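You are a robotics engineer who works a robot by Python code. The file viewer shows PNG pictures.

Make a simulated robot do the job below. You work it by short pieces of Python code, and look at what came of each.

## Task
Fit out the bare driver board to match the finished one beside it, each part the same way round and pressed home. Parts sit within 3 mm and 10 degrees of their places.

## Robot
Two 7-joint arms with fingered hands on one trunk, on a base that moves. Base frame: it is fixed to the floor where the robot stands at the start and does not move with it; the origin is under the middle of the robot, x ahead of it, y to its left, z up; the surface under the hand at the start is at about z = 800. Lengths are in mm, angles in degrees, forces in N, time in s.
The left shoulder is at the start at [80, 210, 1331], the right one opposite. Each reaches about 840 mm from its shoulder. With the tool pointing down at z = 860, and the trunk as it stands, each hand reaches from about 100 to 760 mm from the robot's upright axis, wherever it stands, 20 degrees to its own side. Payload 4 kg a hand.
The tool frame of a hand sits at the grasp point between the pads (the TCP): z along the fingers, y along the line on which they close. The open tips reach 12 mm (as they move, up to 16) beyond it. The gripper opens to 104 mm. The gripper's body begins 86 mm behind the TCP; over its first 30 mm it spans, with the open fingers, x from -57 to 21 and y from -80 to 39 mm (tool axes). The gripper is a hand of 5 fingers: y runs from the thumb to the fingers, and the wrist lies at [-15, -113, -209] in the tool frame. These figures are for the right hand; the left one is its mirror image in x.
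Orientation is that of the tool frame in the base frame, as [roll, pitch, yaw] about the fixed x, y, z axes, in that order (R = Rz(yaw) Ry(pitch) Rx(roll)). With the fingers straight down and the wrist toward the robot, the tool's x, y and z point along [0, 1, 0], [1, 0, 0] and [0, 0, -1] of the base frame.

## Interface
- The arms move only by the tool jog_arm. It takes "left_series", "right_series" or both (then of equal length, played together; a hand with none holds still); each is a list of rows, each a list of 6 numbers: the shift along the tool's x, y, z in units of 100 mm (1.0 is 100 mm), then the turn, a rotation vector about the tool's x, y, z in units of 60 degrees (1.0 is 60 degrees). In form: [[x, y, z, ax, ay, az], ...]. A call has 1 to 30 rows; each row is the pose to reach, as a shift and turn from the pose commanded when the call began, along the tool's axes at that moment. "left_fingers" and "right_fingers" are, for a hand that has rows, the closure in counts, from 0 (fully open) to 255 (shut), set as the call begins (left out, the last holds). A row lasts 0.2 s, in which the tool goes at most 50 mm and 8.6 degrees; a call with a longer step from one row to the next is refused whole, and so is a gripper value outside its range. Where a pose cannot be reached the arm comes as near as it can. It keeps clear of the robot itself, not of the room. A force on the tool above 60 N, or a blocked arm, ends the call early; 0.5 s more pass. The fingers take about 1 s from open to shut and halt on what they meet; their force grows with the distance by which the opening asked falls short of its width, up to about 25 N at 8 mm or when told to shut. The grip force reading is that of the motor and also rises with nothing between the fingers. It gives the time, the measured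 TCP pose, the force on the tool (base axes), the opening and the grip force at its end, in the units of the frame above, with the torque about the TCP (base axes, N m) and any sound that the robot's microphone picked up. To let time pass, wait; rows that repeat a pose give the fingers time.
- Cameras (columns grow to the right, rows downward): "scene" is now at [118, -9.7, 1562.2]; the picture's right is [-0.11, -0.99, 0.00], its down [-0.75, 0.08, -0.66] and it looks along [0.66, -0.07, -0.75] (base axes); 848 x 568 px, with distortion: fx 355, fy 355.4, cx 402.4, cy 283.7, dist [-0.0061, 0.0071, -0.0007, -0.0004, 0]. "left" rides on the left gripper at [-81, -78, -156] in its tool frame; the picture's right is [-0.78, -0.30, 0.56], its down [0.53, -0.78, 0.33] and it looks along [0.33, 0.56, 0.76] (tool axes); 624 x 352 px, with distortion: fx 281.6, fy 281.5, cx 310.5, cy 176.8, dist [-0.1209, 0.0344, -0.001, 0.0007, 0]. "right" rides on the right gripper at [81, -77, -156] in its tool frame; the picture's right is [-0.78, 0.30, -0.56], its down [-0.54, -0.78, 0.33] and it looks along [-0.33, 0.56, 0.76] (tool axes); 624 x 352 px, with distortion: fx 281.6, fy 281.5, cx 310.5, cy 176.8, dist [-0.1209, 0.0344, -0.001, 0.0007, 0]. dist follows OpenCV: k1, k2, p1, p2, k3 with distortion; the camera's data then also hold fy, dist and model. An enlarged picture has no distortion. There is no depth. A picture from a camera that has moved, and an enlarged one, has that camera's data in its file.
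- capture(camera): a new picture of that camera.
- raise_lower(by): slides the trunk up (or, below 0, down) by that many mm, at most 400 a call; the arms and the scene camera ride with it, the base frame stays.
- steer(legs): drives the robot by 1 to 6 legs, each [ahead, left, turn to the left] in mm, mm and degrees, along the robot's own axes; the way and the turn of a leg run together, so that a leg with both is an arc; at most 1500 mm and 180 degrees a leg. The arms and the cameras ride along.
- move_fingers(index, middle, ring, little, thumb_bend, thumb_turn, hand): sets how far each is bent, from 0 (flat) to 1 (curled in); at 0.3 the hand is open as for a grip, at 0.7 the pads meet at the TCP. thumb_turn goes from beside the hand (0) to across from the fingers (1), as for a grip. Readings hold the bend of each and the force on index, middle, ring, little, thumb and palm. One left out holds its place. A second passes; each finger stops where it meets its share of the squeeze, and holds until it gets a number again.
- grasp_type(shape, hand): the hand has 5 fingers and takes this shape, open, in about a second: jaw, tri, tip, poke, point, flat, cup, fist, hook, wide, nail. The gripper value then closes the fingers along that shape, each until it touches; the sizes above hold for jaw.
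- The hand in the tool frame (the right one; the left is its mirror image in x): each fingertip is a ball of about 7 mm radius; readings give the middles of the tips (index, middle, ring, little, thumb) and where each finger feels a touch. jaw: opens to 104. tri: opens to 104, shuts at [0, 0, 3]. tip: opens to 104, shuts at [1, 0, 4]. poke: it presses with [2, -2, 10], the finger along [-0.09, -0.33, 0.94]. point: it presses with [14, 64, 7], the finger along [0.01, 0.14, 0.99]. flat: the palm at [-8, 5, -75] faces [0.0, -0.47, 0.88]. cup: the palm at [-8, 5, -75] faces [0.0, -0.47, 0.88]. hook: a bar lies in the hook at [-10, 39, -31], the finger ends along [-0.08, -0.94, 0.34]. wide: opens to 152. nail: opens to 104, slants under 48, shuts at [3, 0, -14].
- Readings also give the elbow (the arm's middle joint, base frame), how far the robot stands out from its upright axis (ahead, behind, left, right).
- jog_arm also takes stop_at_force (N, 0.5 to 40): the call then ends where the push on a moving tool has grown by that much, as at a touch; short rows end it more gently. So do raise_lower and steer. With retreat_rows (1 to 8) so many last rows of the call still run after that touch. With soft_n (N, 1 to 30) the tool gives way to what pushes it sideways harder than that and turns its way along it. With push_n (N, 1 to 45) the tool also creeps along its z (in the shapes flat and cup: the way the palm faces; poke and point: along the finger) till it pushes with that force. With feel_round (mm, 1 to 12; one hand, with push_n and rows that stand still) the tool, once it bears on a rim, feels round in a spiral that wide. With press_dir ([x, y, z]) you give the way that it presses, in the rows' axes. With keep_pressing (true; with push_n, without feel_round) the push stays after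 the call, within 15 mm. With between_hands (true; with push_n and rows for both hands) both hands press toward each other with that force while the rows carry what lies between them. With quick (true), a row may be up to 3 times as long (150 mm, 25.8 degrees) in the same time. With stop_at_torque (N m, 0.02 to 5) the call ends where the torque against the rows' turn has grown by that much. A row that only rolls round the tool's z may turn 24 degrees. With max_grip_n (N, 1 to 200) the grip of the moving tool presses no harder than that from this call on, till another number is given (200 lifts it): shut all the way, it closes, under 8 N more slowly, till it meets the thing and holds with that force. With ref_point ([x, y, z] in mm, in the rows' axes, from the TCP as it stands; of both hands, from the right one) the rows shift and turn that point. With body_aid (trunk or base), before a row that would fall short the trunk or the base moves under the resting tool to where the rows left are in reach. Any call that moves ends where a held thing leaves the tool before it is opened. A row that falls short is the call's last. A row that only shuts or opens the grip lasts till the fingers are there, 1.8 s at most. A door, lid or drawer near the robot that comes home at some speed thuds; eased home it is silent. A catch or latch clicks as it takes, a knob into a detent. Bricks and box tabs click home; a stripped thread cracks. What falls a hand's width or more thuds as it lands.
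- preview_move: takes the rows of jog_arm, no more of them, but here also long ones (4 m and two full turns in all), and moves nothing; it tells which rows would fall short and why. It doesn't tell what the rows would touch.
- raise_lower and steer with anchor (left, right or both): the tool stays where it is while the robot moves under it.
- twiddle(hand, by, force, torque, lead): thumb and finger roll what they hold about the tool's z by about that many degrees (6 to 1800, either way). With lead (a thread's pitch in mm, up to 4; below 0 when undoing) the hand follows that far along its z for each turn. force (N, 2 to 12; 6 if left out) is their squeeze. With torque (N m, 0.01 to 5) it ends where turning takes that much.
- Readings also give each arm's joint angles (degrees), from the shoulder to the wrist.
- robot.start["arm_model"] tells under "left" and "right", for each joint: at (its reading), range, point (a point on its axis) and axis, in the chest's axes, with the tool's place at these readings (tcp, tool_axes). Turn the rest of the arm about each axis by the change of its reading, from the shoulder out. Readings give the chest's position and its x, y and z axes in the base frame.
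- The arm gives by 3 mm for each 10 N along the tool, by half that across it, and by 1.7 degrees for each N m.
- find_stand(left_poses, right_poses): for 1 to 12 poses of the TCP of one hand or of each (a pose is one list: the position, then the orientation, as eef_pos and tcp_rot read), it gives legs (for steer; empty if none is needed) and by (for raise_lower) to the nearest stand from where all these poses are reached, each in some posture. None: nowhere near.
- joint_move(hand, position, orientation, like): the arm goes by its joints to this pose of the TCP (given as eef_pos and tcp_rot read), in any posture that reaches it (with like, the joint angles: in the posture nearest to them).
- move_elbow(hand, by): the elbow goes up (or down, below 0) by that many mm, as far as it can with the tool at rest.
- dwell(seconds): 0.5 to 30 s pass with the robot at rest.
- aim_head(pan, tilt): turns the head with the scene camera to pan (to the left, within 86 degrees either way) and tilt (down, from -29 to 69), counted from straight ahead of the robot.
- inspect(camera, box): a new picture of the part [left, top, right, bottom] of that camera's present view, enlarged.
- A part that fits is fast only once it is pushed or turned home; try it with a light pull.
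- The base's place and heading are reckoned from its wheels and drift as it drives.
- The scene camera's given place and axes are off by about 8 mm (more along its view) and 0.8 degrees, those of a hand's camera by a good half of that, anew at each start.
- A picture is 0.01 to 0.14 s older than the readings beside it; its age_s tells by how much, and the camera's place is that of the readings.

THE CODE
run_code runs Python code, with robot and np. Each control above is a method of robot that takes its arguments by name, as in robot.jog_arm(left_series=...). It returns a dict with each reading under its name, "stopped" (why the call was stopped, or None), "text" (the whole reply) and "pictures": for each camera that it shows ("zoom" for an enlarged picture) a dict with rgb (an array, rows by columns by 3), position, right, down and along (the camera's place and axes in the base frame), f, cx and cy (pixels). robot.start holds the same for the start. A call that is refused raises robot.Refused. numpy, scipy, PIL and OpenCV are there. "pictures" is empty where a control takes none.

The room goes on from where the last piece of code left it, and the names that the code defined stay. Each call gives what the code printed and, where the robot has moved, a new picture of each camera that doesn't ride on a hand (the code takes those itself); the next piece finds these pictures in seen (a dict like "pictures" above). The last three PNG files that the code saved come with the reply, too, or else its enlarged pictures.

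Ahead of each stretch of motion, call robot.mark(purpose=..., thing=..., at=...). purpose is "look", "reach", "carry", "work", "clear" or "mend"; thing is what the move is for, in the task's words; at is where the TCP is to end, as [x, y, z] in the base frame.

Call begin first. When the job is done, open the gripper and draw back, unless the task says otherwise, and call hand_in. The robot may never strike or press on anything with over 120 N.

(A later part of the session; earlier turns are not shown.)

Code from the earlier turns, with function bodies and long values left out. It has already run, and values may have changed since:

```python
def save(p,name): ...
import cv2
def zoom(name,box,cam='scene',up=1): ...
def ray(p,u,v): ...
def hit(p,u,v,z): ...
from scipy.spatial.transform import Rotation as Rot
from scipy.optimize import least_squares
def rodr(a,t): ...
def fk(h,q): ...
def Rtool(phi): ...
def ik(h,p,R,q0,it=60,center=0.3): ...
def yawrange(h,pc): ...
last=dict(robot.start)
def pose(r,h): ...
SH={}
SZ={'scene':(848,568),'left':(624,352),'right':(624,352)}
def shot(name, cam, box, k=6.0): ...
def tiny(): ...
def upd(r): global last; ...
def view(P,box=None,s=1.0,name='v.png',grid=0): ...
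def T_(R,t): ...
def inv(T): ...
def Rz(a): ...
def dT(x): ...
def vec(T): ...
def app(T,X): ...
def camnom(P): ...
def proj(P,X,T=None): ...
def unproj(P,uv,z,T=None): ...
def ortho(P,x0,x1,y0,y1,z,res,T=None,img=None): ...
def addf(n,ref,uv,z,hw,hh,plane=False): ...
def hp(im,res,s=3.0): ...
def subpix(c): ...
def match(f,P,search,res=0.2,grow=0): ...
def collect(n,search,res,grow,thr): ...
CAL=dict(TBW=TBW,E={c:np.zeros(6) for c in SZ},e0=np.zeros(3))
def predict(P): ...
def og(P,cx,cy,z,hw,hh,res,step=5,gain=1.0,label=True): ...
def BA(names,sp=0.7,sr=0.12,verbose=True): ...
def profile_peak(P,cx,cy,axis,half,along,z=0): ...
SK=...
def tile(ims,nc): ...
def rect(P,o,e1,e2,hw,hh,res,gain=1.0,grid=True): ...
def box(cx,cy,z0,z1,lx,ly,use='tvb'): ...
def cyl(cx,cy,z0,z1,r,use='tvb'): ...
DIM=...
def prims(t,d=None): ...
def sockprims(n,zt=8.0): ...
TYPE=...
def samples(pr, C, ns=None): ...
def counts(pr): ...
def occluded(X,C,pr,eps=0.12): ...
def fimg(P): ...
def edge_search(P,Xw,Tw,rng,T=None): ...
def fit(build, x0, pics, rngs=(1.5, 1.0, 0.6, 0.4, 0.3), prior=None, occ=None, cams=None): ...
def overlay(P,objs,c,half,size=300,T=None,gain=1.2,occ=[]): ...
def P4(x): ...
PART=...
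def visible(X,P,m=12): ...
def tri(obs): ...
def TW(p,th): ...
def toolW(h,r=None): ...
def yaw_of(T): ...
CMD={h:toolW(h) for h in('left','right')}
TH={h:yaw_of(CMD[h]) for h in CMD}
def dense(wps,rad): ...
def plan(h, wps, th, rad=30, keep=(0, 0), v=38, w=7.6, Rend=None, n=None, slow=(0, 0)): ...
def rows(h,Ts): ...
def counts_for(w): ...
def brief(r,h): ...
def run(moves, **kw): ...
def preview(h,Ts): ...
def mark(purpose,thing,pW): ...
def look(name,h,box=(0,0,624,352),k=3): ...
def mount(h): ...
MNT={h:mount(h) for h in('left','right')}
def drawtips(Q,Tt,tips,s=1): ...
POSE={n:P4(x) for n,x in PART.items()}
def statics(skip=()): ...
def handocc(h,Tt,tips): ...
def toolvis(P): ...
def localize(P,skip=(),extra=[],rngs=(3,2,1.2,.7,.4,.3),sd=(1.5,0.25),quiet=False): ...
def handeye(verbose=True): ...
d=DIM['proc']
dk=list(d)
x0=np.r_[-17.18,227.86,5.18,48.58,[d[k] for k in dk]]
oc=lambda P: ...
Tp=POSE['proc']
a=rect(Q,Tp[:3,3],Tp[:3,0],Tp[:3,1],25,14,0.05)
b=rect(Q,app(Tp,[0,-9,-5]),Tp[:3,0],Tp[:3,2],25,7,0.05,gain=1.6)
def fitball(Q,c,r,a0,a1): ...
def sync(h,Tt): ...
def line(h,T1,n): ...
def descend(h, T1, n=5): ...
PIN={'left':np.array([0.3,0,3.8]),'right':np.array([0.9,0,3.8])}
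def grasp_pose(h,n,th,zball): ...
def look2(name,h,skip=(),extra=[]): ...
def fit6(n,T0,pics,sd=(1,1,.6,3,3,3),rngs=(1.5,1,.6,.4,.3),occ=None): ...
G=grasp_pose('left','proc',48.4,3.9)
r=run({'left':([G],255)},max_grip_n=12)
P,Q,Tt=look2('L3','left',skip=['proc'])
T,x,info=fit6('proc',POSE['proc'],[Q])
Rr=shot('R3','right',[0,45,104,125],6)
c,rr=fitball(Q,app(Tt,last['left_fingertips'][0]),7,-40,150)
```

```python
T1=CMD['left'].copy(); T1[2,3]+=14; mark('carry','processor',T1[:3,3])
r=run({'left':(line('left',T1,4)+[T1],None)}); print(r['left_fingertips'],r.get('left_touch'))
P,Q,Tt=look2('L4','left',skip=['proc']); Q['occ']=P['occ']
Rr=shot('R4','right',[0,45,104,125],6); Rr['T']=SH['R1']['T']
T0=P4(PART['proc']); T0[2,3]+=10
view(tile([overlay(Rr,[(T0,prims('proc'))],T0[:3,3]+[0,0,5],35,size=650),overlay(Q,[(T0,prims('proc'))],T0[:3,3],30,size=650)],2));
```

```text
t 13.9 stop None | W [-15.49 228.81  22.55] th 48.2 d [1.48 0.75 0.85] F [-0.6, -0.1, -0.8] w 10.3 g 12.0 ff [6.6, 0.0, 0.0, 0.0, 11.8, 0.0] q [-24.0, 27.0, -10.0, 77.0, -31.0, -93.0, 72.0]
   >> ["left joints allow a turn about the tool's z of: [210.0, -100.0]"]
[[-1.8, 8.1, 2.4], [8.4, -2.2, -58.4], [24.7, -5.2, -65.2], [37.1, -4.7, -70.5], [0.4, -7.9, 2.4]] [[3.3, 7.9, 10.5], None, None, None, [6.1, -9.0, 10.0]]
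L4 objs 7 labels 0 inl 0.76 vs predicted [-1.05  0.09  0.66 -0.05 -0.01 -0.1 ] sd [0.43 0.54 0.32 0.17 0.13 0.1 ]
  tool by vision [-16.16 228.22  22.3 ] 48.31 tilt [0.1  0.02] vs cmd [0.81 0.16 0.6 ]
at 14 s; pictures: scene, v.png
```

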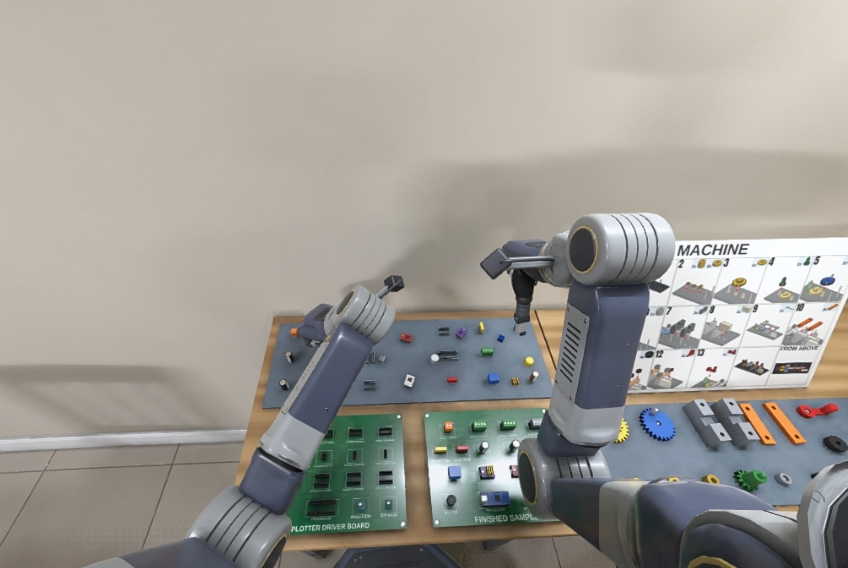

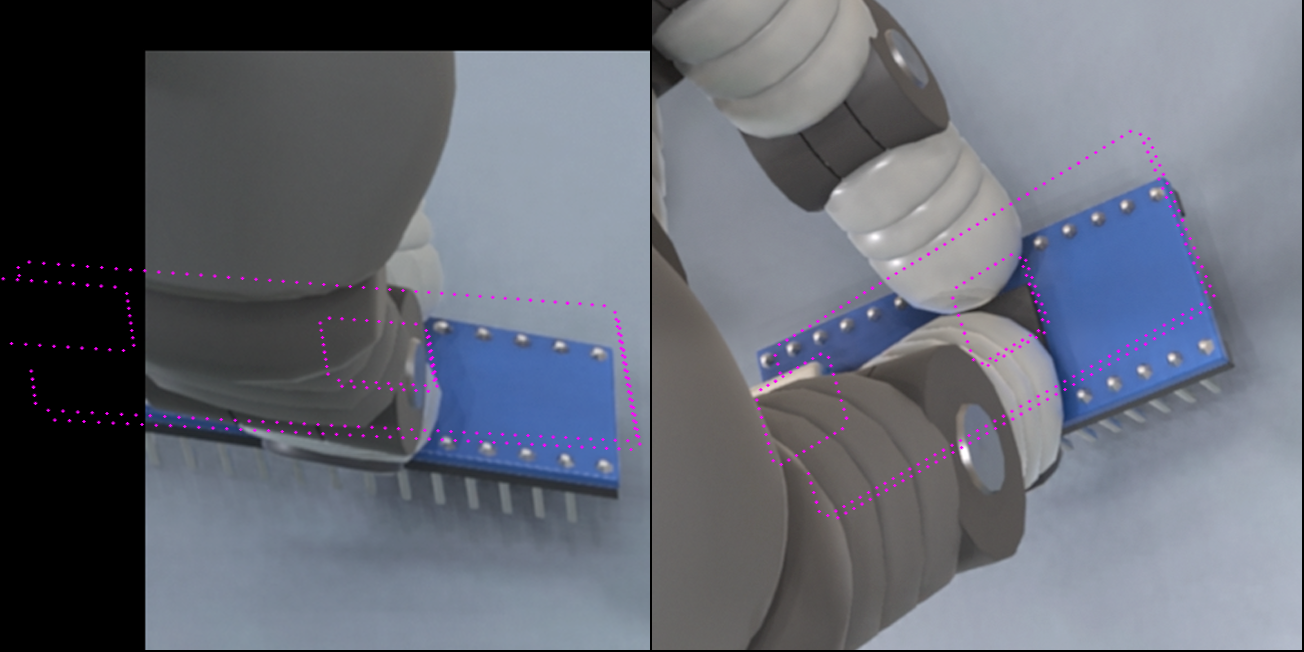

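```python
Rf=shot('R4f','right',(0,45,330,330),3); Rf['T']=SH['R1']['T'].copy(); localize(Rf,skip=['proc','grey','greenA']); Rr['T']=Rf['T']; print(vec(inv(SH['R1']['T'])@Rf['T']))
def crop_to_px(P,c,half,size,uv):
    u0=proj(P,c); h=half*P['f']/app(inv(P['T']),c)[2]; return u0+(np.array(uv,float)-size/2)*(2*h/size)
# pin heads picked in the two crops
pin=lambda i,s:[(i-7)*2.98,7.5*s,0.3]
ob=[(Q,crop_to_px(Q,T0[:3,3],30,650,(u-652,v)),pin(i,s)) for u,v,i,s in [(1157,194,14,1),(1127,206,13,1),(1041,243,10,1),(769,360,0,1),(847,325,3,1),(1206,346,14,-1),(1084,397,10,-1)]]
ob+=[(Rr,crop_to_px(Rr,T0[:3,3]+[0,0,5],35,650,(u,v)),pin(i,s)) for u,v,i,s in [(598,353,14,1),(443,328,10,1),(605,466,14,-1),(447,442,10,-1)]]
s=least_squares(lambda x:np.concatenate([proj(P_,app(T0@dT(x),X))-uv for P_,uv,X in ob]),np.zeros(6)); Tn=T0@dT(s.x); print(s.x,np.abs(s.fun).max())
print('corners of pins W',app(Tn,[[21,7.5,-10.7],[21,-7.5,-10.7],[-21,7.5,-10.7],[-21,-7.5,-10.7]]))
for k in(0,4): print('touch in part',app(inv(Tn)@Tt,last['left_touch'][k]),'tip',app(inv(Tn)@Tt,last['left_fingertips'][k]))
c,rr=fitball(Q,app(Tt,last['left_fingertips'][0]),7,-40,150); print('index in tool',app(inv(Tt),c),rr,'part',app(inv(Tn),c))
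view(tile([overlay(Rr,[],T0[:3,3]+[0,0,5],22,size=650,gain=1.7),overlay(Q,[],T0[:3,3],22,size=650,gain=1.5)],2));
```

```text
R4f objs 26 labels 0 inl 0.54 vs predicted [ 1.06 -0.04  0.01  0.04 -0.04  0.03] sd [0.5  0.61 0.29 0.08 0.08 0.04]
[ 0.62  0.08  0.27 -0.05 -0.02  0.  ]
[-1.34 -2.13 -0.57 -0.2   7.01 -4.39] 3.668408462292348
corners of pins W [[ -7.54 244.31   1.31]
 [  2.87 233.51   1.43]
 [-37.57 215.39   6.42]
 [-27.15 204.59   6.55]]
touch in part [-1.36  9.45 -2.87] tip [2.67 9.97 5.8 ]
touch in part [-2.91 -7.62 -2.68] tip [ 1.71 -6.15  5.56]
index in tool [-1.29  7.46  2.49] 6.903586091668497 part [2.23 9.3  5.65]
at 14 s; pictures: v.png
```

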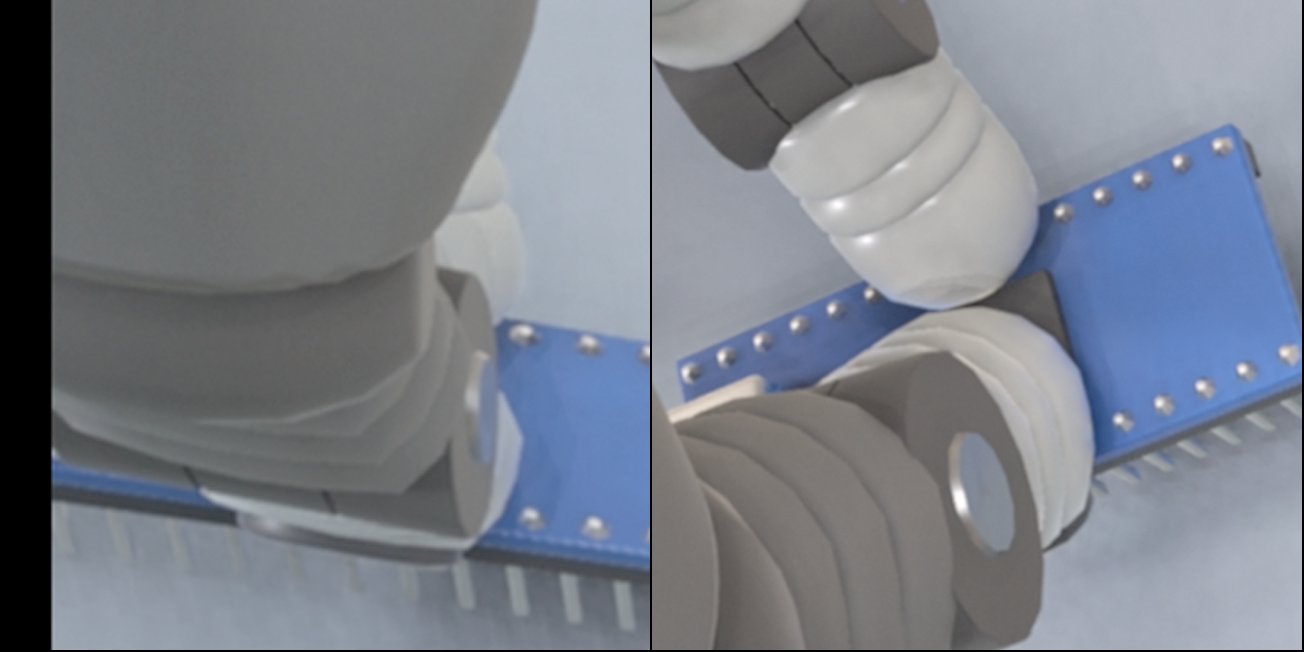

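```python
T1=CMD['left'].copy(); T1[2,3]-=10.5; mark('mend','processor',T1[:3,3])
r=run({'left':(line('left',T1,5)+[T1],None)})
r=run({'left':([T1]*2,counts_for(30))}); print(r['left_fingertips'])
P,Q,Tt=look2('L5','left',skip=['proc']); Q['occ']=P['occ']
x,info=fit(lambda x:[(P4([x[0],x[1],5.12,x[2]]),prims('proc'))],PART['proc'][[0,1,3]]+[0.5,-2,-3],[Q],rngs=(3,2,1.5,1,.6,.4,.3),occ=lambda P:P['occ']); print(x,info)
view(overlay(Q,[(P4([x[0],x[1],5.12,x[2]]),prims('proc'))],np.r_[x[:2],5],30,size=600,occ=Q['occ']));
```

```text
t 15.2 stop None | W [-15.66 228.39  14.15] th 48.2 d [1.31 0.33 2.95] F [-0.5, 0.3, 2.7] w 10.3 g 12.1 ff [9.8, 0.0, 0.1, 0.0, 13.1, 0.0] q [-24.0, 26.0, -10.0, 76.0, -32.0, -92.0, 73.0]
   >> ["left joints allow a turn about the tool's z of: [200.0, -100.0]"]
t 16.6 stop None | W [-16.08 229.86  12.25] th 48.2 d [0.89 1.8  1.05] F [0.1, 0.4, 0.2] w 30.2 g 0.1 ff [0.1, 0.0, 0.1, 0.1, 0.0, 0.1] q [-24.0, 26.0, -10.0, 76.0, -32.0, -92.0, 73.0]
   >> ["left joints allow a turn about the tool's z of: [200.0, -100.0]"]
[[0.0, 22.4, 3.5], [8.7, -3.8, -48.2], [25.3, -7.2, -56.1], [37.0, -7.9, -61.9], [-0.4, -23.2, 3.3]]
L5 objs 7 labels 0 inl 0.82 vs predicted [-0.1   0.13  1.39 -0.02  0.11 -0.1 ] sd [0.41 0.51 0.3  0.17 0.13 0.1 ]
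  tool by vision [-16.47 228.04  11.35] 48.32 tilt [0.02 0.08] vs cmd [ 0.5  -0.02  0.15]
[-15.87 224.44  44.91] {'sd': array([0.03, 0.03, 0.12]), 'inl': 0.9953668985231399, 'n': 215.8381388783455}
at 17 s; pictures: scene, v.png
```

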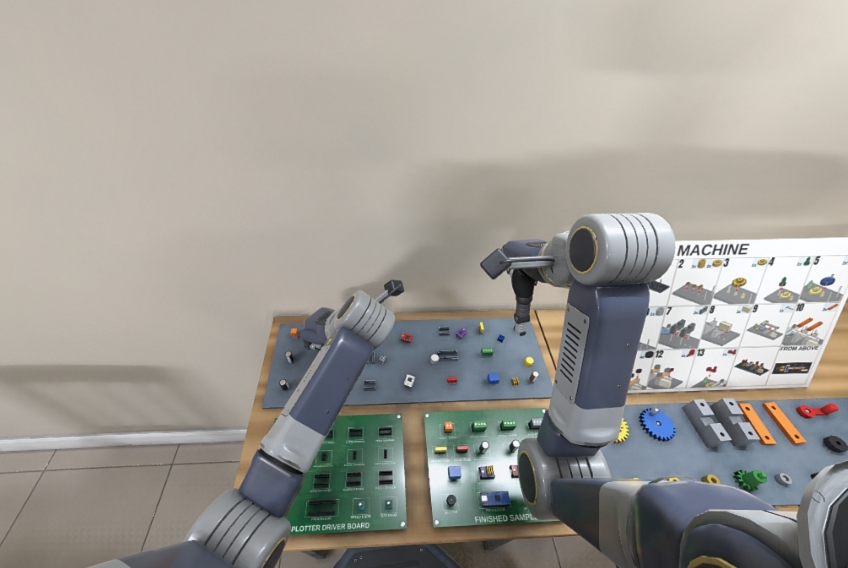

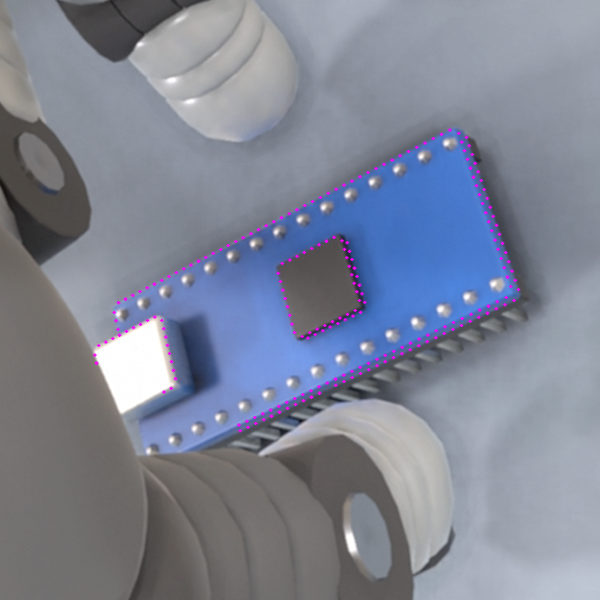

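```python
PART['proc']=np.array([x[0],x[1],5.12,x[2]]); POSE['proc']=P4(PART['proc'])
sync('left',Tt); G=grasp_pose('left','proc',x[2],0.0); mark('mend','processor',G[:3,3])
r=run({'left':(descend('left',G,5)+[G]*4,None)}); print(r['left_fingertips'],r.get('left_touch'),r.get('left_mean force'))
P,Q,Tt=look2('L6','left'); Q['occ']=P['occ']
c,rr=fitball(Q,app(Tt,last['left_fingertips'][0]),7,-40,150); print('index in tool',app(inv(Tt),c),rr)
Rr=shot('R6','right',[0,45,104,125],6); Rr['T']=Rf['T']
view(tile([overlay(Rr,[(POSE['proc'],prims('proc'))],PART['proc'][:3],30,size=500,gain=1.5),overlay(Q,[(POSE['proc'],prims('proc'))],PART['proc'][:3],30,size=500)],2));
```

```text
t 18.5 stop None | W [-14.36 226.08   4.75] th 44.8 d [1.29 1.43 0.95] F [0.3, 0.6, 1.7] w 29.2 g 0.1 ff [1.4, 0.1, 0.0, 0.0, 0.0, 0.0] q [-23.0, 25.0, -11.0, 76.0, -31.0, -89.0, 71.0]
   >> ["left joints allow a turn about the tool's z of: [200.0, -100.0]"]
[[0.0, 22.4, 3.5], [8.7, -3.8, -48.2], [24.6, -7.3, -55.0], [35.6, -7.6, -61.6], [-0.4, -23.2, 3.3]] [[-3.0, 23.6, 13.4], None, None, None, None] [0.1, -0.05, 1.17]
L6 objs 8 labels 0 inl 0.81 vs predicted [ 0.4  -1.16  0.45 -0.05  0.1  -0.07] sd [0.41 0.4  0.2  0.13 0.13 0.08]
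  tool by vision [-15.19 225.74   4.41] 44.96 tilt [-0.12 -0.07] vs cmd [0.46 1.09 0.61]
index in tool [ 0.62 21.8   3.56] 6.871703024684089
at 19 s; pictures: scene, v.png
```

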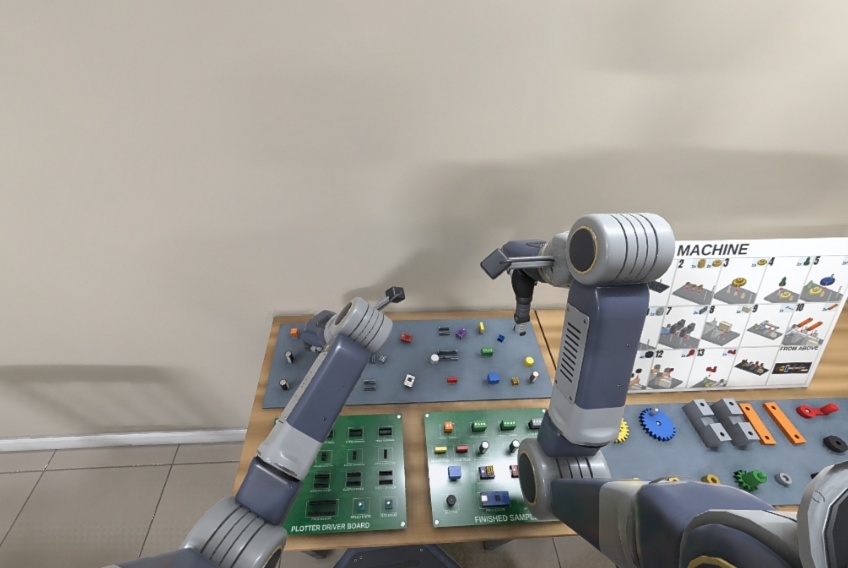

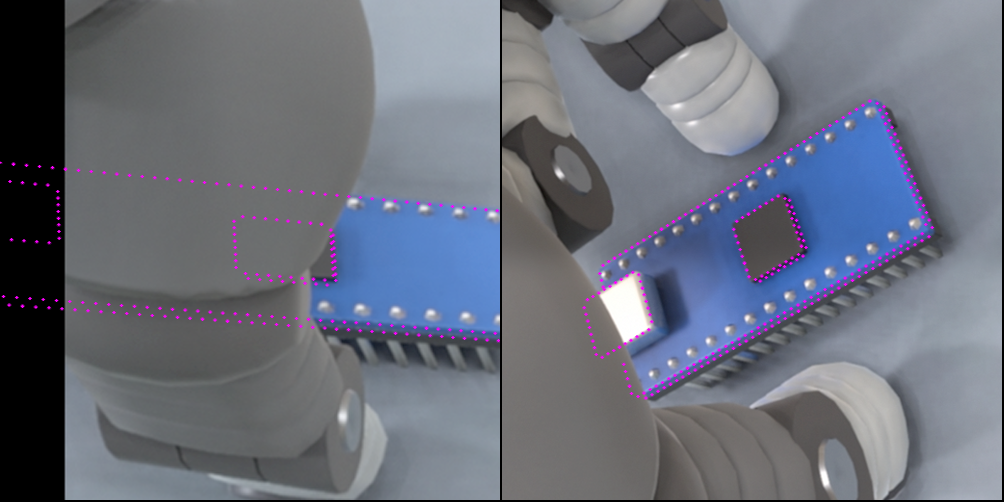

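```python
BALL=[]; ZCON=[]
def addball(name):
    P=SH[name]; Q=P['z']; h=P['cam']; tip=np.array(P['read'][h+'_fingertips'][0]); a=(-40,150) if h=='left' else (30,220)
    c,rr=fitball(Q,app(toolvis(P),tip),7,*a); cc=app(inv(P['T']),c); BALL.append((h,cc/np.linalg.norm(cc),tip)); return app(inv(toolvis(P)),c),rr
SH['L2']['z']=SH['L2z']
for n in ['L2','L3','L4','L6']: addball(n)
ZCON.append(('L6',np.array([0,22,3.8+8.2]),-5.8,0.6)); ZCON.append(('L3',np.array([-1.2,8.1,1.4+6.6]),5.12,0.7))
def handeye(verbose=False):
    Ps=[P for P in SH.values() if P.get('loc')]; cams=list(SZ); B0=CAL['TBW'].copy(); pre=[(P,camnom(P),None if P['cam']=='scene' else T_(*pose(P['read'],P['cam'])[::-1])) for P in Ps]
    def res(x,det=False):
        B=B0@dT(x[:6]); E={c:x[6+6*i:12+6*i] for i,c in enumerate(cams)}; e=x[24:27]; r=[]; M={h:MNT[h]@dT(E[h]) for h in MNT}; O0=T_(Rz(e[2]),[e[0],e[1],0])
        for P,N,Tr in pre:
            O=np.eye(4) if P['epoch'] else O0; h=P['cam']
            if h=='scene': r.append(vec(inv(B@P['T'])@O@N@dT(E[h]))/[1,1,1,.12,.12,.12]); continue
            Ti=inv(B@P['T']@inv(M[h]))@O; a=vec(Ti@Tr); b=vec(Ti@N@inv(MNT[h])); r.append(a/[.8,.8,.8,.15,.15,.15]); r.append(b/[1,1,1,.15,.15,.15])
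            if det: print(P['name'],a,b)
        for h,d,tip in BALL:
            c=app(inv(M[h]),tip); r.append((c-d*(c@d))/0.8)
        for n,pt,z,s in ZCON: r.append([(app(SH[n]['T']@inv(M[SH[n]['cam']]),pt)[2]-z)/s])
        for c in cams: r.append(E[c]/(np.r_[5,5,8,.5,.5,.5] if c=='scene' else np.r_[3,3,4.5,.35,.35,.35]))
        r+= [e/[8,8,.5],B[2,:2]/np.radians(.1)]; return np.concatenate(r)
    x=least_squares(res,np.r_[np.zeros(6),np.concatenate([CAL['E'][c] for c in cams]),CAL['e0']],loss='soft_l1',f_scale=2).x
    if verbose: res(x,True)
    old={h:MNT[h]@dT(CAL['E'][h]) for h in MNT}
    CAL.update(TBW=B0@dT(x[:6]),E={c:x[6+6*i:12+6*i] for i,c in enumerate(cams)},e0=x[24:27]); print('TBW',vec(CAL['TBW']),'L',CAL['E']['left'],'R',CAL['E']['right'])
    for h in MNT: CMD[h]=CMD[h]@old[h]@inv(MNT[h]@dT(CAL['E'][h]))
c0=CMD['left'].copy(); handeye(); print('shift of tool estimate',vec(inv(c0)@CMD['left']),CMD['left'][:3,3]); PIN['left']=np.array([-0.4,0,3.8])
T1=CMD['left'].copy(); T1[2,3]+=1.5; print('ball centre W',app(T1,PIN['left']),'in part',app(inv(POSE['proc'])@T1,PIN['left']))
tiny()
```

```text
TBW [632.99 109.58 812.23   0.02  -0.   -94.86] L [-0.89 -1.59 -0.16 -0.17 -0.01 -0.5 ] R [-0.63  1.23  2.21 -0.21 -0.17  0.16]
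shift of tool estimate [-0.34 -1.28 -1.56 -0.07  0.03  0.02] [-14.51 223.98   5.36]
ball centre W [-14.23 224.26   3.06] in part [ 1.04 -1.28 -2.06]
at 19 s; pictures: t.png
```

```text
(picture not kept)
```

```python
G=grasp_pose('left','proc',PART['proc'][3],3.2); mark('mend','processor',G[:3,3])
r=run({'left':([G]*2,None)})
r=run({'left':([G],counts_for(13.5))},max_grip_n=10); print(r['left_fingertips'],r.get('left_touch'),r.get('left_mean force'),r['left_bend'])
P,Q,Tt=look2('L7','left',skip=['proc']); Q['occ']=P['occ']; print(addball('L7'))
T,x,info=fit6('proc',POSE['proc'],[Q],sd=(1.5,1.5,.5,3,3,3),rngs=(2,1.5,1,.6,.4,.3)); print('moved',x,info)
Rr=shot('R7','right',[0,45,104,125],6); Rr['T']=Rf['T']
view(tile([overlay(Rr,[(T,prims('proc'))],PART['proc'][:3],30,size=500,gain=1.5),overlay(Q,[(T,prims('proc'))],PART['proc'][:3],30,size=500,occ=Q['occ'])],2));
```

```text
t 19.4 stop None | W [-15.31 224.82   6.42] th 44.9 d [ 0.84  0.66 -0.58] F [-0.2, 0.7, 0.6] w 29.1 g 0.1 ff [0.1, 0.0, 0.1, 0.1, 0.1, 0.0] q [-23.0, 25.0, -11.0, 77.0, -31.0, -89.0, 71.0]
   >> ["left joints allow a turn about the tool's z of: [200.0, -100.0]"]
t 20.5 stop None | W [-15.23 225.03   6.52] th 44.9 d [ 0.92  0.87 -0.48] F [-0.2, -0.7, -0.1] w 16.4 g 7.3 ff [4.1, 0.0, 0.0, 0.0, 4.0, 0.0] q [-23.0, 25.0, -11.0, 77.0, -31.0, -89.0, 71.0]
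   >> ["left joints allow a turn about the tool's z of: [200.0, -100.0]"]
[[-1.2, 12.6, 4.2], [7.4, -2.7, -47.7], [25.5, -7.4, -56.7], [35.6, -7.6, -61.6], [-0.6, -16.5, 2.6]] [[-0.9, 8.0, 2.7], None, None, None, [0.2, -10.0, 1.9]] [-0.11, 0.21, -0.02] [0.65, 0.93, 0.96, 0.97, 0.63, 1.0]
L7 objs 7 labels 0 inl 0.82 vs predicted [ 0.4  -0.12 -0.6  -0.11  0.06 -0.04] sd [0.41 0.48 0.28 0.16 0.13 0.09]
  tool by vision [-15.75 225.06   6.33] 44.97 tilt [-0.11 -0.15] vs cmd [ 0.4   0.9  -0.67]
(array([-0.54, 12.76,  3.78]), np.float64(6.65766440677391))
moved [ 0.06 -0.21  0.16  0.47 -0.84 -0.61] {'sd': array([0.2 , 0.19, 0.39, 0.5 , 0.46, 0.24]), 'inl': 0.9771754244439671, 'n': 175.24969917535782}
at 20 s; pictures: scene, v.png
```

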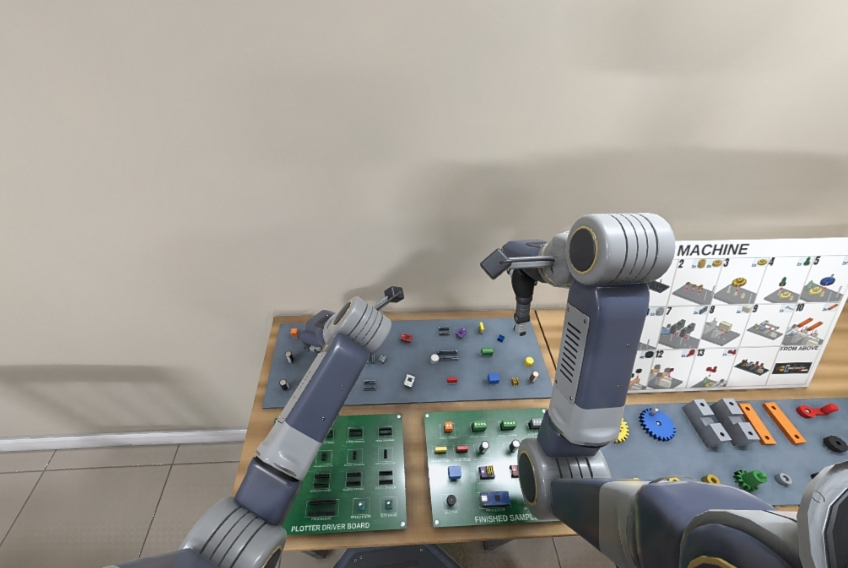

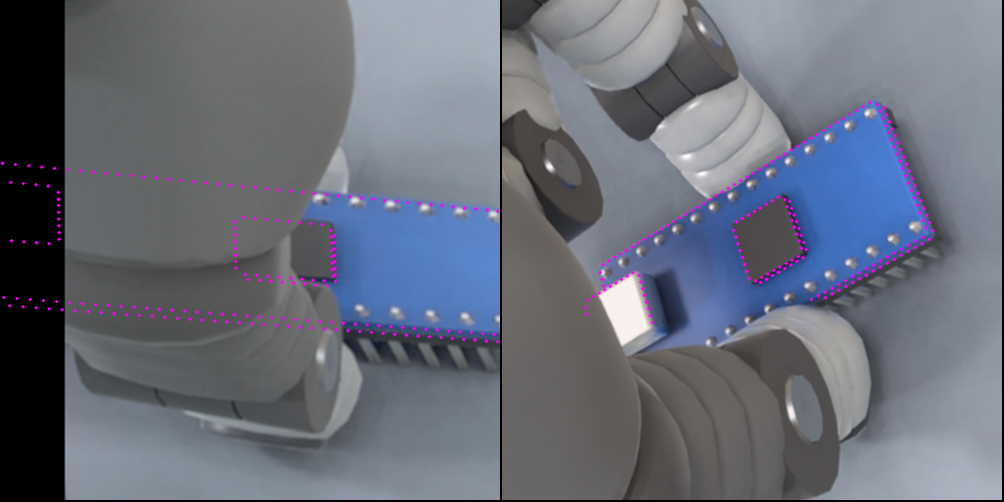

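```python
BALL.pop()
INH={}
def tilt_of(T): return np.degrees([T[0,2],T[1,2]])
def pyaw(T): return np.degrees(np.arctan2(T[1,0],T[0,0]))
def flat(T,z=None): return P4([T[0,3],T[1,3],T[2,3] if z is None else z,pyaw(T)])
INH['left']=inv(Tt)@flat(T,5.2); POSE['proc']=None
print('in hand',vec(INH['left']))
def carry(h,n,ztop,th,zc=55,via=[],**kw):
    Tg=P4([*SK[n],ztop,kw.pop('yaw',0)])@inv(INH[h]); p0=CMD[h][:3,3]; p1=Tg[:3,3]; th=th+(yaw_of(Tg)-th+180)%360-180
    Ts=plan(h,[[p0[0],p0[1],zc]]+via+[[p1[0],p1[1],zc],p1],th,rad=22,keep=(14,8),Rend=Tg[:3,:3],**kw); return Ts
Ts=carry('left','proc',22.5,0); print(len(Ts),preview('left',Ts)[:200]); mark('carry','processor',Ts[-1][:3,3])
r=run({'left':(Ts+[Ts[-1]],None)}); print(r['left_fingertips'],r.get('left_touch'))
def inhand(name,h,n,sd=(1,1,.5,3,3,3),pics=[]):
    Tp0=predict(shot('tmp',h,(300,200,340,230),6)); del SH['tmp']
    P,Q,Tt=look2(name,h,extra=[(Tp0@inv(MNT[h]@dT(CAL['E'][h]))@INH[h],[(p[0],p[1]-1.5,p[2]+1.5,p[3]) if p[0]=='box' else (p[0],p[1],(p[2][0]-1.5,p[2][1]+1.5,p[2][2]+1.5),p[3]) for p in prims(TYPE[n])])])
    Q['occ']=handocc(h,Tt,last[h+'_fingertips'])
    T,x,info=fit6(n,Tt@INH[h],[Q]+pics,sd=sd,rngs=(2,1.5,1,.6,.4,.3)); print('  in-hand change',x,'sd',info['sd'],'inl %.2f n %d'%(info['inl'],info['n']))
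    print('  part W',T[:3,3],'off socket',T[:2,3]-SK[n],'yaw %.1f'%pyaw(T),'tilt',tilt_of(T)); return P,Q,Tt,T
P,Q,Tt,T=inhand('L8','left','proc')
view(tile([overlay(P,[(T_,p) for T_,p,n in P['objs']],np.array([10,-30,0.]),80,size=600,occ=P['occ']),overlay(Q,[(T,prims('proc')),(P4([*SK['proc'],0,0]),sockprims('proc',8.2))],T[:3,3]-[0,0,5],32,size=600,occ=Q['occ'])],2));
```

```text
in hand [  0.46  -0.57   1.13  -1.05 179.82  -0.04]
14 every row is in reach
left fingertips at the last pose, as now bent (base frame): [[593.0, 127.0, 832.0], [577.0, 137.0, 884.0], [575.0, 154.0, 892.0], [574.0, 165.0, 898.0], [564.0, 130.0, 833.0]]
t 24.1 stop None | W [-14.73 -56.04  23.48] th 0.8 d [-0.18 -0.61 -0.15] F [0.6, -0.2, 0.7] w 14.1 g 2.9 ff [2.7, 0.0, 0.1, 0.0, 2.7, 0.1] q [-32.0, -39.0, -16.0, 130.0, -36.0, -65.0, 46.0]
   >> ["left joints allow a turn about the tool's z of: [130.0, -60.0]"]
[[-0.8, 12.3, 4.2], [8.4, -3.3, -55.3], [25.5, -5.3, -62.9], [35.8, -6.2, -69.2], [-0.6, -16.5, 2.6]] [[-1.2, 7.1, 2.9], None, None, None, [-0.2, -10.4, 2.4]]
L8 objs 10 labels 8 inl 0.81 vs predicted [-0.2  -0.3  -0.92  0.02  0.03 -0.02] sd [0.28 0.38 0.12 0.09 0.07 0.07]
  tool by vision [-14.57 -57.1   23.73] 0.75 tilt [-0.1 -0.1] vs cmd [-0.02 -1.67  0.1 ]
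  in-hand change [-0.47  0.09  0.57 -2.3  -1.53 -1.11] sd [0.22 0.19 0.4  0.47 0.5  0.26] inl 0.97 n 178
  part W [-15.49 -57.58  23.17] off socket [-0.49 -1.58] yaw -1.0 tilt [-1.59  2.39]
at 24 s; pictures: scene, v.png
```

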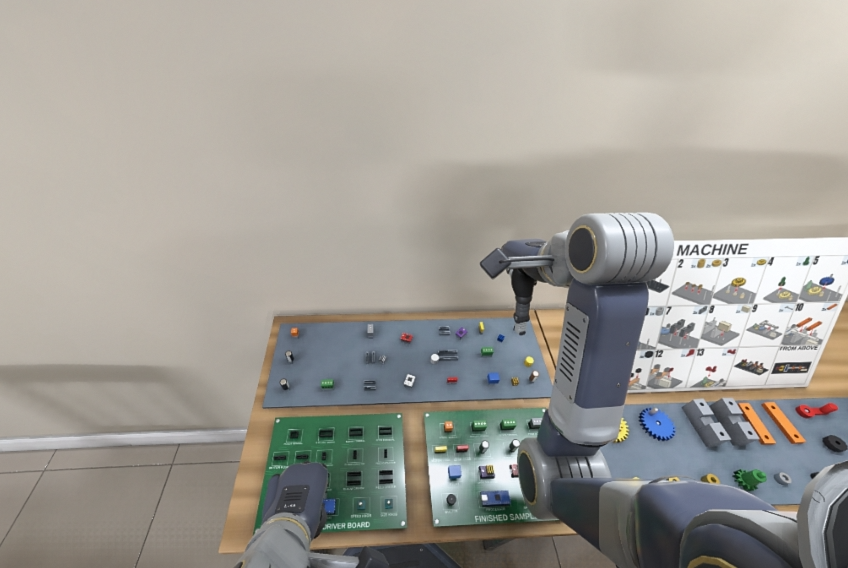

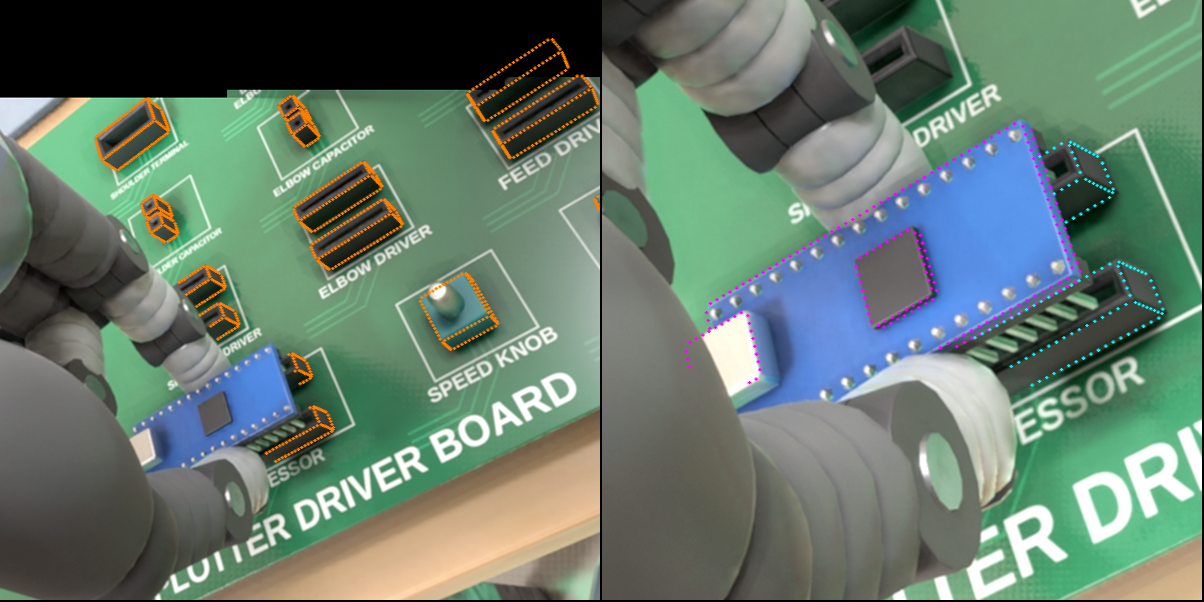

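```python
def scene_look(name,c,h=None,extra=[],half=(95,60)):
    p=robot.capture(camera='scene')['pictures']['scene']; p['cam']='scene'; p['epoch']=1; p['T']=predict(p); u,v=proj(p,c)
    S=shot(name,'scene',[u-half[0],v-half[1],u+half[0],v+half[1]],6); S['T']=predict(S)
    oc=list(extra)
    for hh in('left','right'):
        Tt=CMD[hh] if hh==h else toolW(hh); oc+=handocc(hh,Tt,last[hh+'_fingertips']); wr=app(Tt,[15 if hh=='left' else -15,-113,-209]); el=app(inv(CAL['TBW']),last[hh+'_elbow']); sx=1 if hh=='right' else -1
        oc.append((np.eye(4),[('sph',wr+(el-wr)*s,60) for s in np.linspace(0,1,8)]+[('sph',app(Tt,np.array([-20*sx,10,-70])+np.array([5*sx,-123,-139])*s),42) for s in np.linspace(0,1,6)]+[('sph',app(Tt,[81*sx,-77,-156]),30)]))
    localize(S,extra=oc,sd=(1.5,.2)); S['occ']=oc[len(extra):]; return S
S=scene_look('S8',np.array([30,-10,0.]),'left'); 
Q['occ']=handocc('left',Tt,last['left_fingertips']); S['occ']=handocc('left',Tt,last['left_fingertips'])
view(overlay(S,[(T,prims('proc'))],T[:3,3]+[10,0,0],30,size=600));
```

```text
S8 objs 15 labels 13 inl 0.84 vs predicted [ 0.52 -0.21  0.44 -0.05 -0.01  0.05] sd [0.76 0.92 0.44 0.08 0.06 0.04]
at 24 s; pictures: v.png
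```

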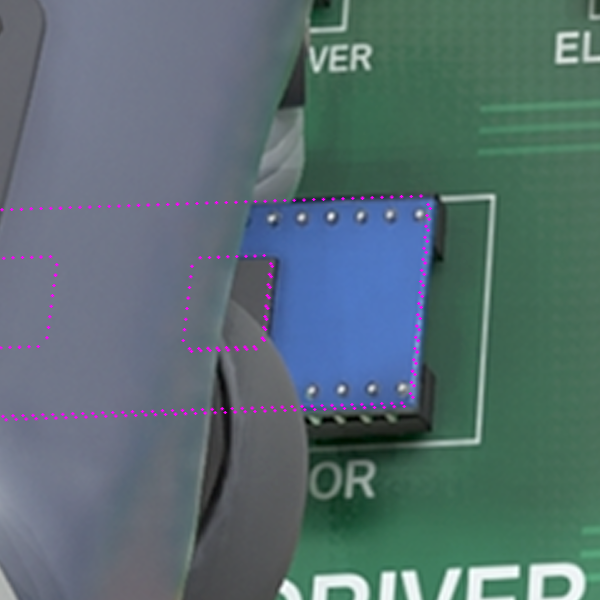

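```python
T2,x,info=fit6('proc',T,[Q,S],rngs=(.6,.5,.4,.3),occ=lambda P:P['occ']+([(T,[box(-12,0,3,6,32,30)])] if P is S else [])); print(x,info,T2[:3,3],pyaw(T2),tilt_of(T2))
sync('left',Tt); INH['left']=inv(Tt)@T2; print(vec(INH['left']))
def partgoal(h,n,z,yaw=0,off=(0,0)): return P4([SK[n][0]+off[0],SK[n][1]+off[1],z,yaw])@inv(INH[h])
def insert_rows(h,n,z1,z2,yaw=0,off=(0,0),step=0.9,hold=3):
    A=partgoal(h,n,z1,yaw,off); Ts=line(h,A,3)+[A]; k=int(np.ceil((z1-z2)/step))
    return Ts+[partgoal(h,n,z,yaw,off) for z in np.linspace(z1,z2,k+1)[1:]]+[partgoal(h,n,z2,yaw,off)]*hold
Ts=insert_rows('left','proc',20.8,15.2); mark('work','processor',Ts[-1][:3,3])
r=run({'left':(Ts,None)},stop_at_force=5); print(r['left_fingertips'],r.get('left_touch'),r.get('left_mean force'))
P,Q,Tt,T=inhand('L9','left','proc',sd=(1,1,1.5,3,3,3))
S=scene_look('S9',np.array([30,-10,0.]),'left'); S['occ']=[(T,[box(-12,0,3,6,32,30)])]
T2,x,info=fit6('proc',T,[Q,S],rngs=(1,.6,.5,.4,.3)); print(x,info,T2[:3,3],pyaw(T2),tilt_of(T2))
view(tile([overlay(S,[(T2,prims('proc'))],T2[:3,3]+[10,0,0],25,size=500),overlay(Q,[(T2,prims('proc'))],T[:3,3]-[0,0,5],30,size=500,occ=Q['occ'])],2));
```

```text
[ 0.5  -0.42  0.81 -0.33 -0.76 -0.3 ] {'sd': array([0.09, 0.09, 0.18, 0.41, 0.34, 0.2 ]), 'inl': 0.8788305195955064, 'n': 222.82750984000933} [-15.02 -57.97  24.  ] -1.2652080803296388 [-2.34  2.74]
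[  0.46  -0.87  -0.27  -3.21 177.47   4.07]
t 27.4 stop None | W [-15.32 -52.58  15.18] th 1.8 d [-0.74  2.53  0.23] F [-2.5, -0.3, 2.6] w 14.5 g 3.9 ff [3.9, 0.0, 0.0, 0.1, 5.9, 0.0] q [-32.0, -39.0, -19.0, 128.0, -42.0, -65.0, 50.0]
   >> ["left joints allow a turn about the tool's z of: [130.0, -80.0]"]
[[-0.9, 10.5, 3.9], [7.9, -3.2, -57.7], [25.1, -5.7, -63.9], [37.4, -5.8, -69.8], [-0.6, -16.5, 2.6]] [[-1.3, 6.7, 2.3], None, None, None, [-0.2, -10.7, 3.1]] [-0.97, 0.25, 1.77]
L9 objs 10 labels 9 inl 0.83 vs predicted [ 0.82  0.33 -0.15  0.1  -0.    0.06] sd [0.25 0.24 0.09 0.06 0.06 0.05]
  tool by vision [-14.66 -54.34  16.04] 1.72 tilt [-2.32  2.29] vs cmd [-0.08  0.77  1.09]
  in-hand change [ 0.28  0.36  0.73  5.17 -1.18 -0.2 ] sd [0.45 0.39 0.73 0.91 0.77 0.38] inl 0.68 n 87
  part W [-14.81 -54.87  17.02] off socket [0.19 1.13] yaw -0.5 tilt [-1.37 -4.85]
S9 objs 15 labels 13 inl 0.83 vs predicted [ 0.55 -0.13  0.36 -0.05 -0.01  0.05] sd [0.76 0.92 0.43 0.08 0.06 0.04]
[ 0.75 -0.18  0.42  0.87  1.89  1.07] {'sd': array([0.11, 0.09, 0.2 , 0.78, 0.51, 0.27]), 'inl': 0.7002579359083155, 'n': 125.11522758864514} [-14.07 -55.1   17.43] 0.7014000932963471 [ 0.52 -5.71]
at 27 s; pictures: scene, v.png
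```

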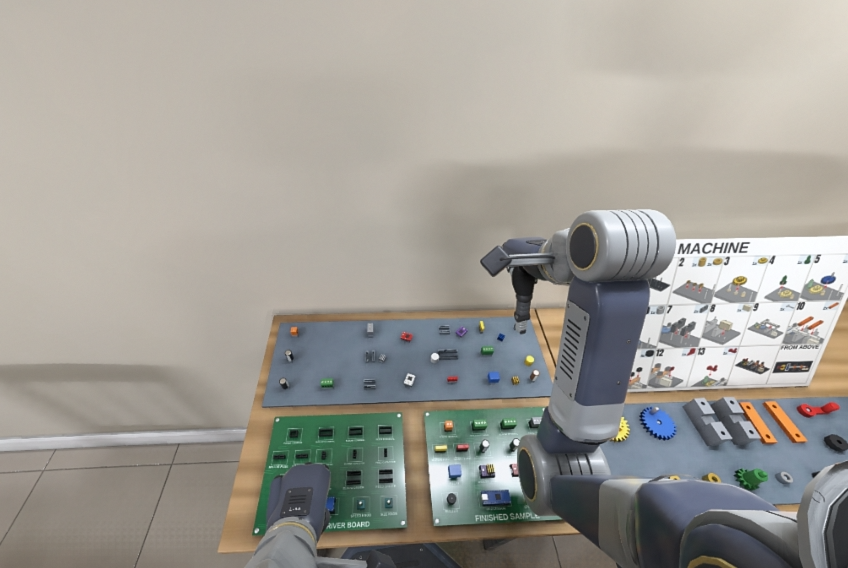

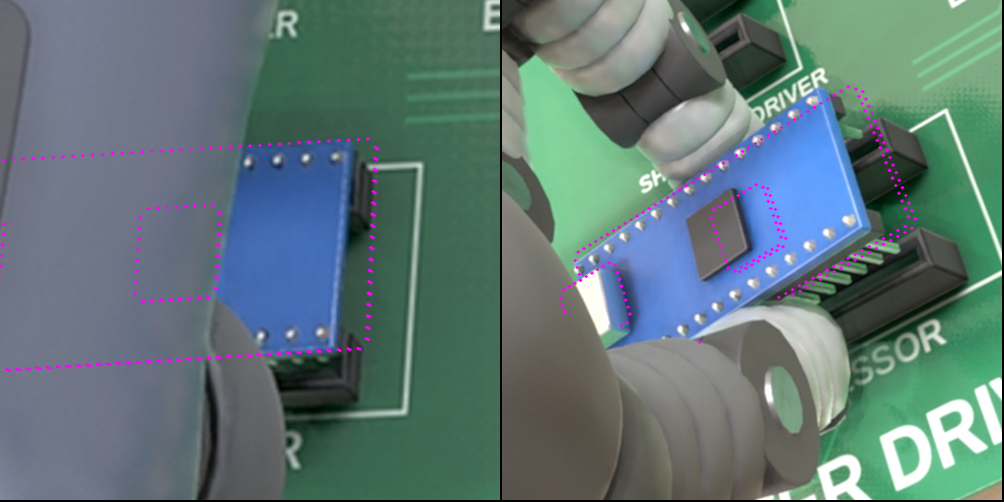

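```python
def gradmap(P):
    if 'gm' not in P:
        im=fimg(P); P['gx']=cv2.Sobel(im,-1,1,0)/8; P['gy']=cv2.Sobel(im,-1,0,1)/8; P['gm']=1
    return P['gx'],P['gy']
def score(n,T,pics):
    tot=0; cnt=0; pr=prims(TYPE[n])
    for P in pics:
        C=P['T'][:3,3]; Cp=app(inv(T),C); X,Tg,V=samples(pr,Cp); V&=~occluded(X,Cp,pr); X=app(T,X[V]); Tg=Tg[V]@T[:3,:3].T; V=np.ones(len(X),bool)
        for To,po in P.get('occ',[]): V&=~occluded(app(inv(To),X),app(inv(To),C),po)
        if V.sum()==0: continue
        q,nr,w,sc=edge_search(P,X[V],Tg[V],0.3); d=np.abs(((q-proj(P,X[V]))*nr).sum(1))/sc; tot+=(w*np.exp(-(d/0.2)**2)).sum(); cnt+=V.sum()
    return tot,cnt
def multifit(n,T0,pics,pitches=(0,),axis=1,shifts=((0,0,0),),sd=(1.5,1.5,1.5,4,4,4),show=3):
    out=[]
    for a in pitches:
        for s in shifts:
            d=np.r_[s,0,0,0.]; d[3+axis]=a; T,x,info=fit6(n,T0@dT(d),pics,sd=sd,rngs=(2,1.3,.8,.5)); T,x,info=fit6(n,T,pics,sd=sd,rngs=(.6,.4,.3)); out.append((score(n,T,pics),T))
    out.sort(key=lambda o:-o[0][0])
    for s,T in out[:show]: print('   cand',np.round(s,1),T[:3,3],'yaw %.1f'%pyaw(T),'tilt',tilt_of(T))
    return out[0][1]
T2=multifit('proc',P4([-16,-55.5,19,0]),[Q,S],pitches=(-10,-15,-20,-25),shifts=((0,0,0),(-1,0,1.5)))
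print(app(T2,[[19,7.5,-10.7],[19,-7.5,-10.7],[-19,7.5,-10.7],[-19,-7.5,-10.7]]))
for k in(0,4): print('touch in part',app(inv(T2)@Tt,last['left_touch'][k]),'tip',app(inv(T2)@Tt,last['left_fingertips'][k]))
view(tile([overlay(S,[(T2,prims('proc'))],T2[:3,3]+[10,0,0],25,size=500),overlay(Q,[(T2,prims('proc'))],T[:3,3]-[0,0,5],30,size=700,occ=Q['occ'])],2));
```

```text
cand [205.3 307. ] [-15.99 -55.75  20.29] yaw -0.4 tilt [-8.03  0.67]
   cand [204.8 306. ] [-16.   -55.75  20.27] yaw -0.4 tilt [-8.03  0.64]
   cand [204.5 307. ] [-16.   -55.75  20.28] yaw -0.4 tilt [-8.02  0.63]
[[  4.39 -48.51  12.28]
 [  4.26 -63.51  12.44]
 [-33.24 -48.25   6.95]
 [-33.36 -63.25   7.11]]
touch in part [ 1.36  8.33 -6.49] tip [ 0.56 12.18 -7.78]
touch in part [ 0.68 -9.04 -8.07] tip [  1.34 -14.84  -7.98]
at 27 s; pictures: v.png
```

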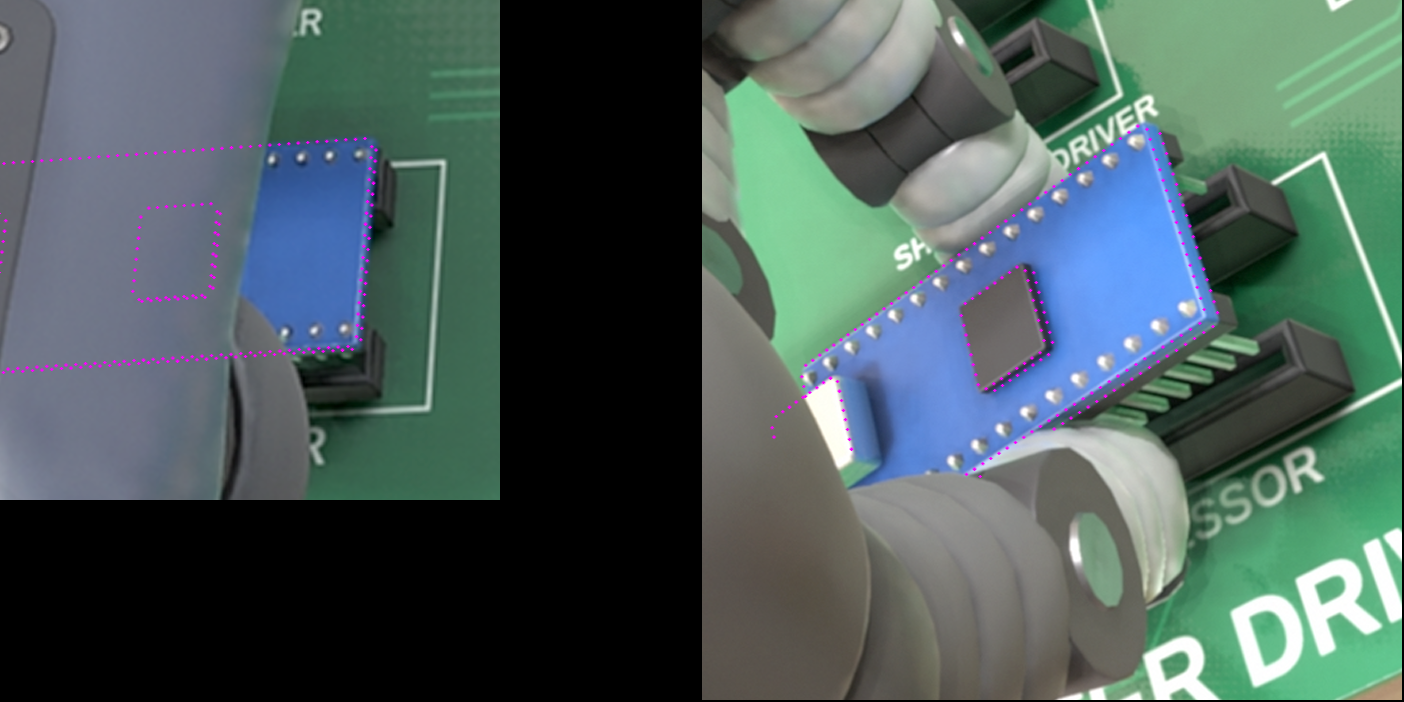

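```python
T0=CMD['left'].copy(); T1=TW([-15,-55.6,32],0); mark('work','processor',T1[:3,3])
r=run({'left':([T0]*3+line('left',T1,5)+[T1],counts_for(27))})
P,Q,Tt=look2('L10','left',extra=[(P4([-15,-56,18,0]),[box(0,0,-6,2,46,20)])]); Q['occ']=handocc('left',Tt,last['left_fingertips'])
T2=multifit('proc',P4([-15,-56,17,0]),[Q],pitches=(0,-4),shifts=((0,0,0),(0,0,-3),(0,0,2)),sd=(.3,.3,2,4,4,2))
view(overlay(Q,[(T2,prims('proc'))],T2[:3,3]-[0,0,3],30,size=700,occ=Q['occ']));
```

```text
t 31.0 stop None | W [-15.82 -53.82  31.48] th -0.1 d [-0.82  1.78 -0.52] F [0.1, 0.0, 0.1] w 28.7 g 0.1 ff [0.0, 0.0, 0.1, 0.0, 0.0, 0.0] q [-33.0, -38.0, -16.0, 132.0, -34.0, -67.0, 44.0]
   >> ["left joints allow a turn about the tool's z of: [120.0, -60.0]"]
L10 objs 11 labels 9 inl 0.82 vs predicted [ 0.86 -0.04 -0.61  0.06  0.09  0.05] sd [0.3  0.36 0.11 0.08 0.07 0.06]
  tool by vision [-15.35 -54.41  31.57] -0.18 tilt [-0.09  0.02] vs cmd [-0.35  1.19 -0.43]
   cand [ 74.4 208. ] [-14.46 -55.58  15.59] yaw 3.8 tilt [ 3.65 -3.58]
   cand [ 72.3 208. ] [-14.56 -55.59  15.51] yaw 1.8 tilt [-1.37 -2.56]
   cand [ 71.8 210. ] [-14.3  -55.51  17.09] yaw 1.1 tilt [  1.62 -10.67]
at 31 s; pictures: scene, v.png
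```

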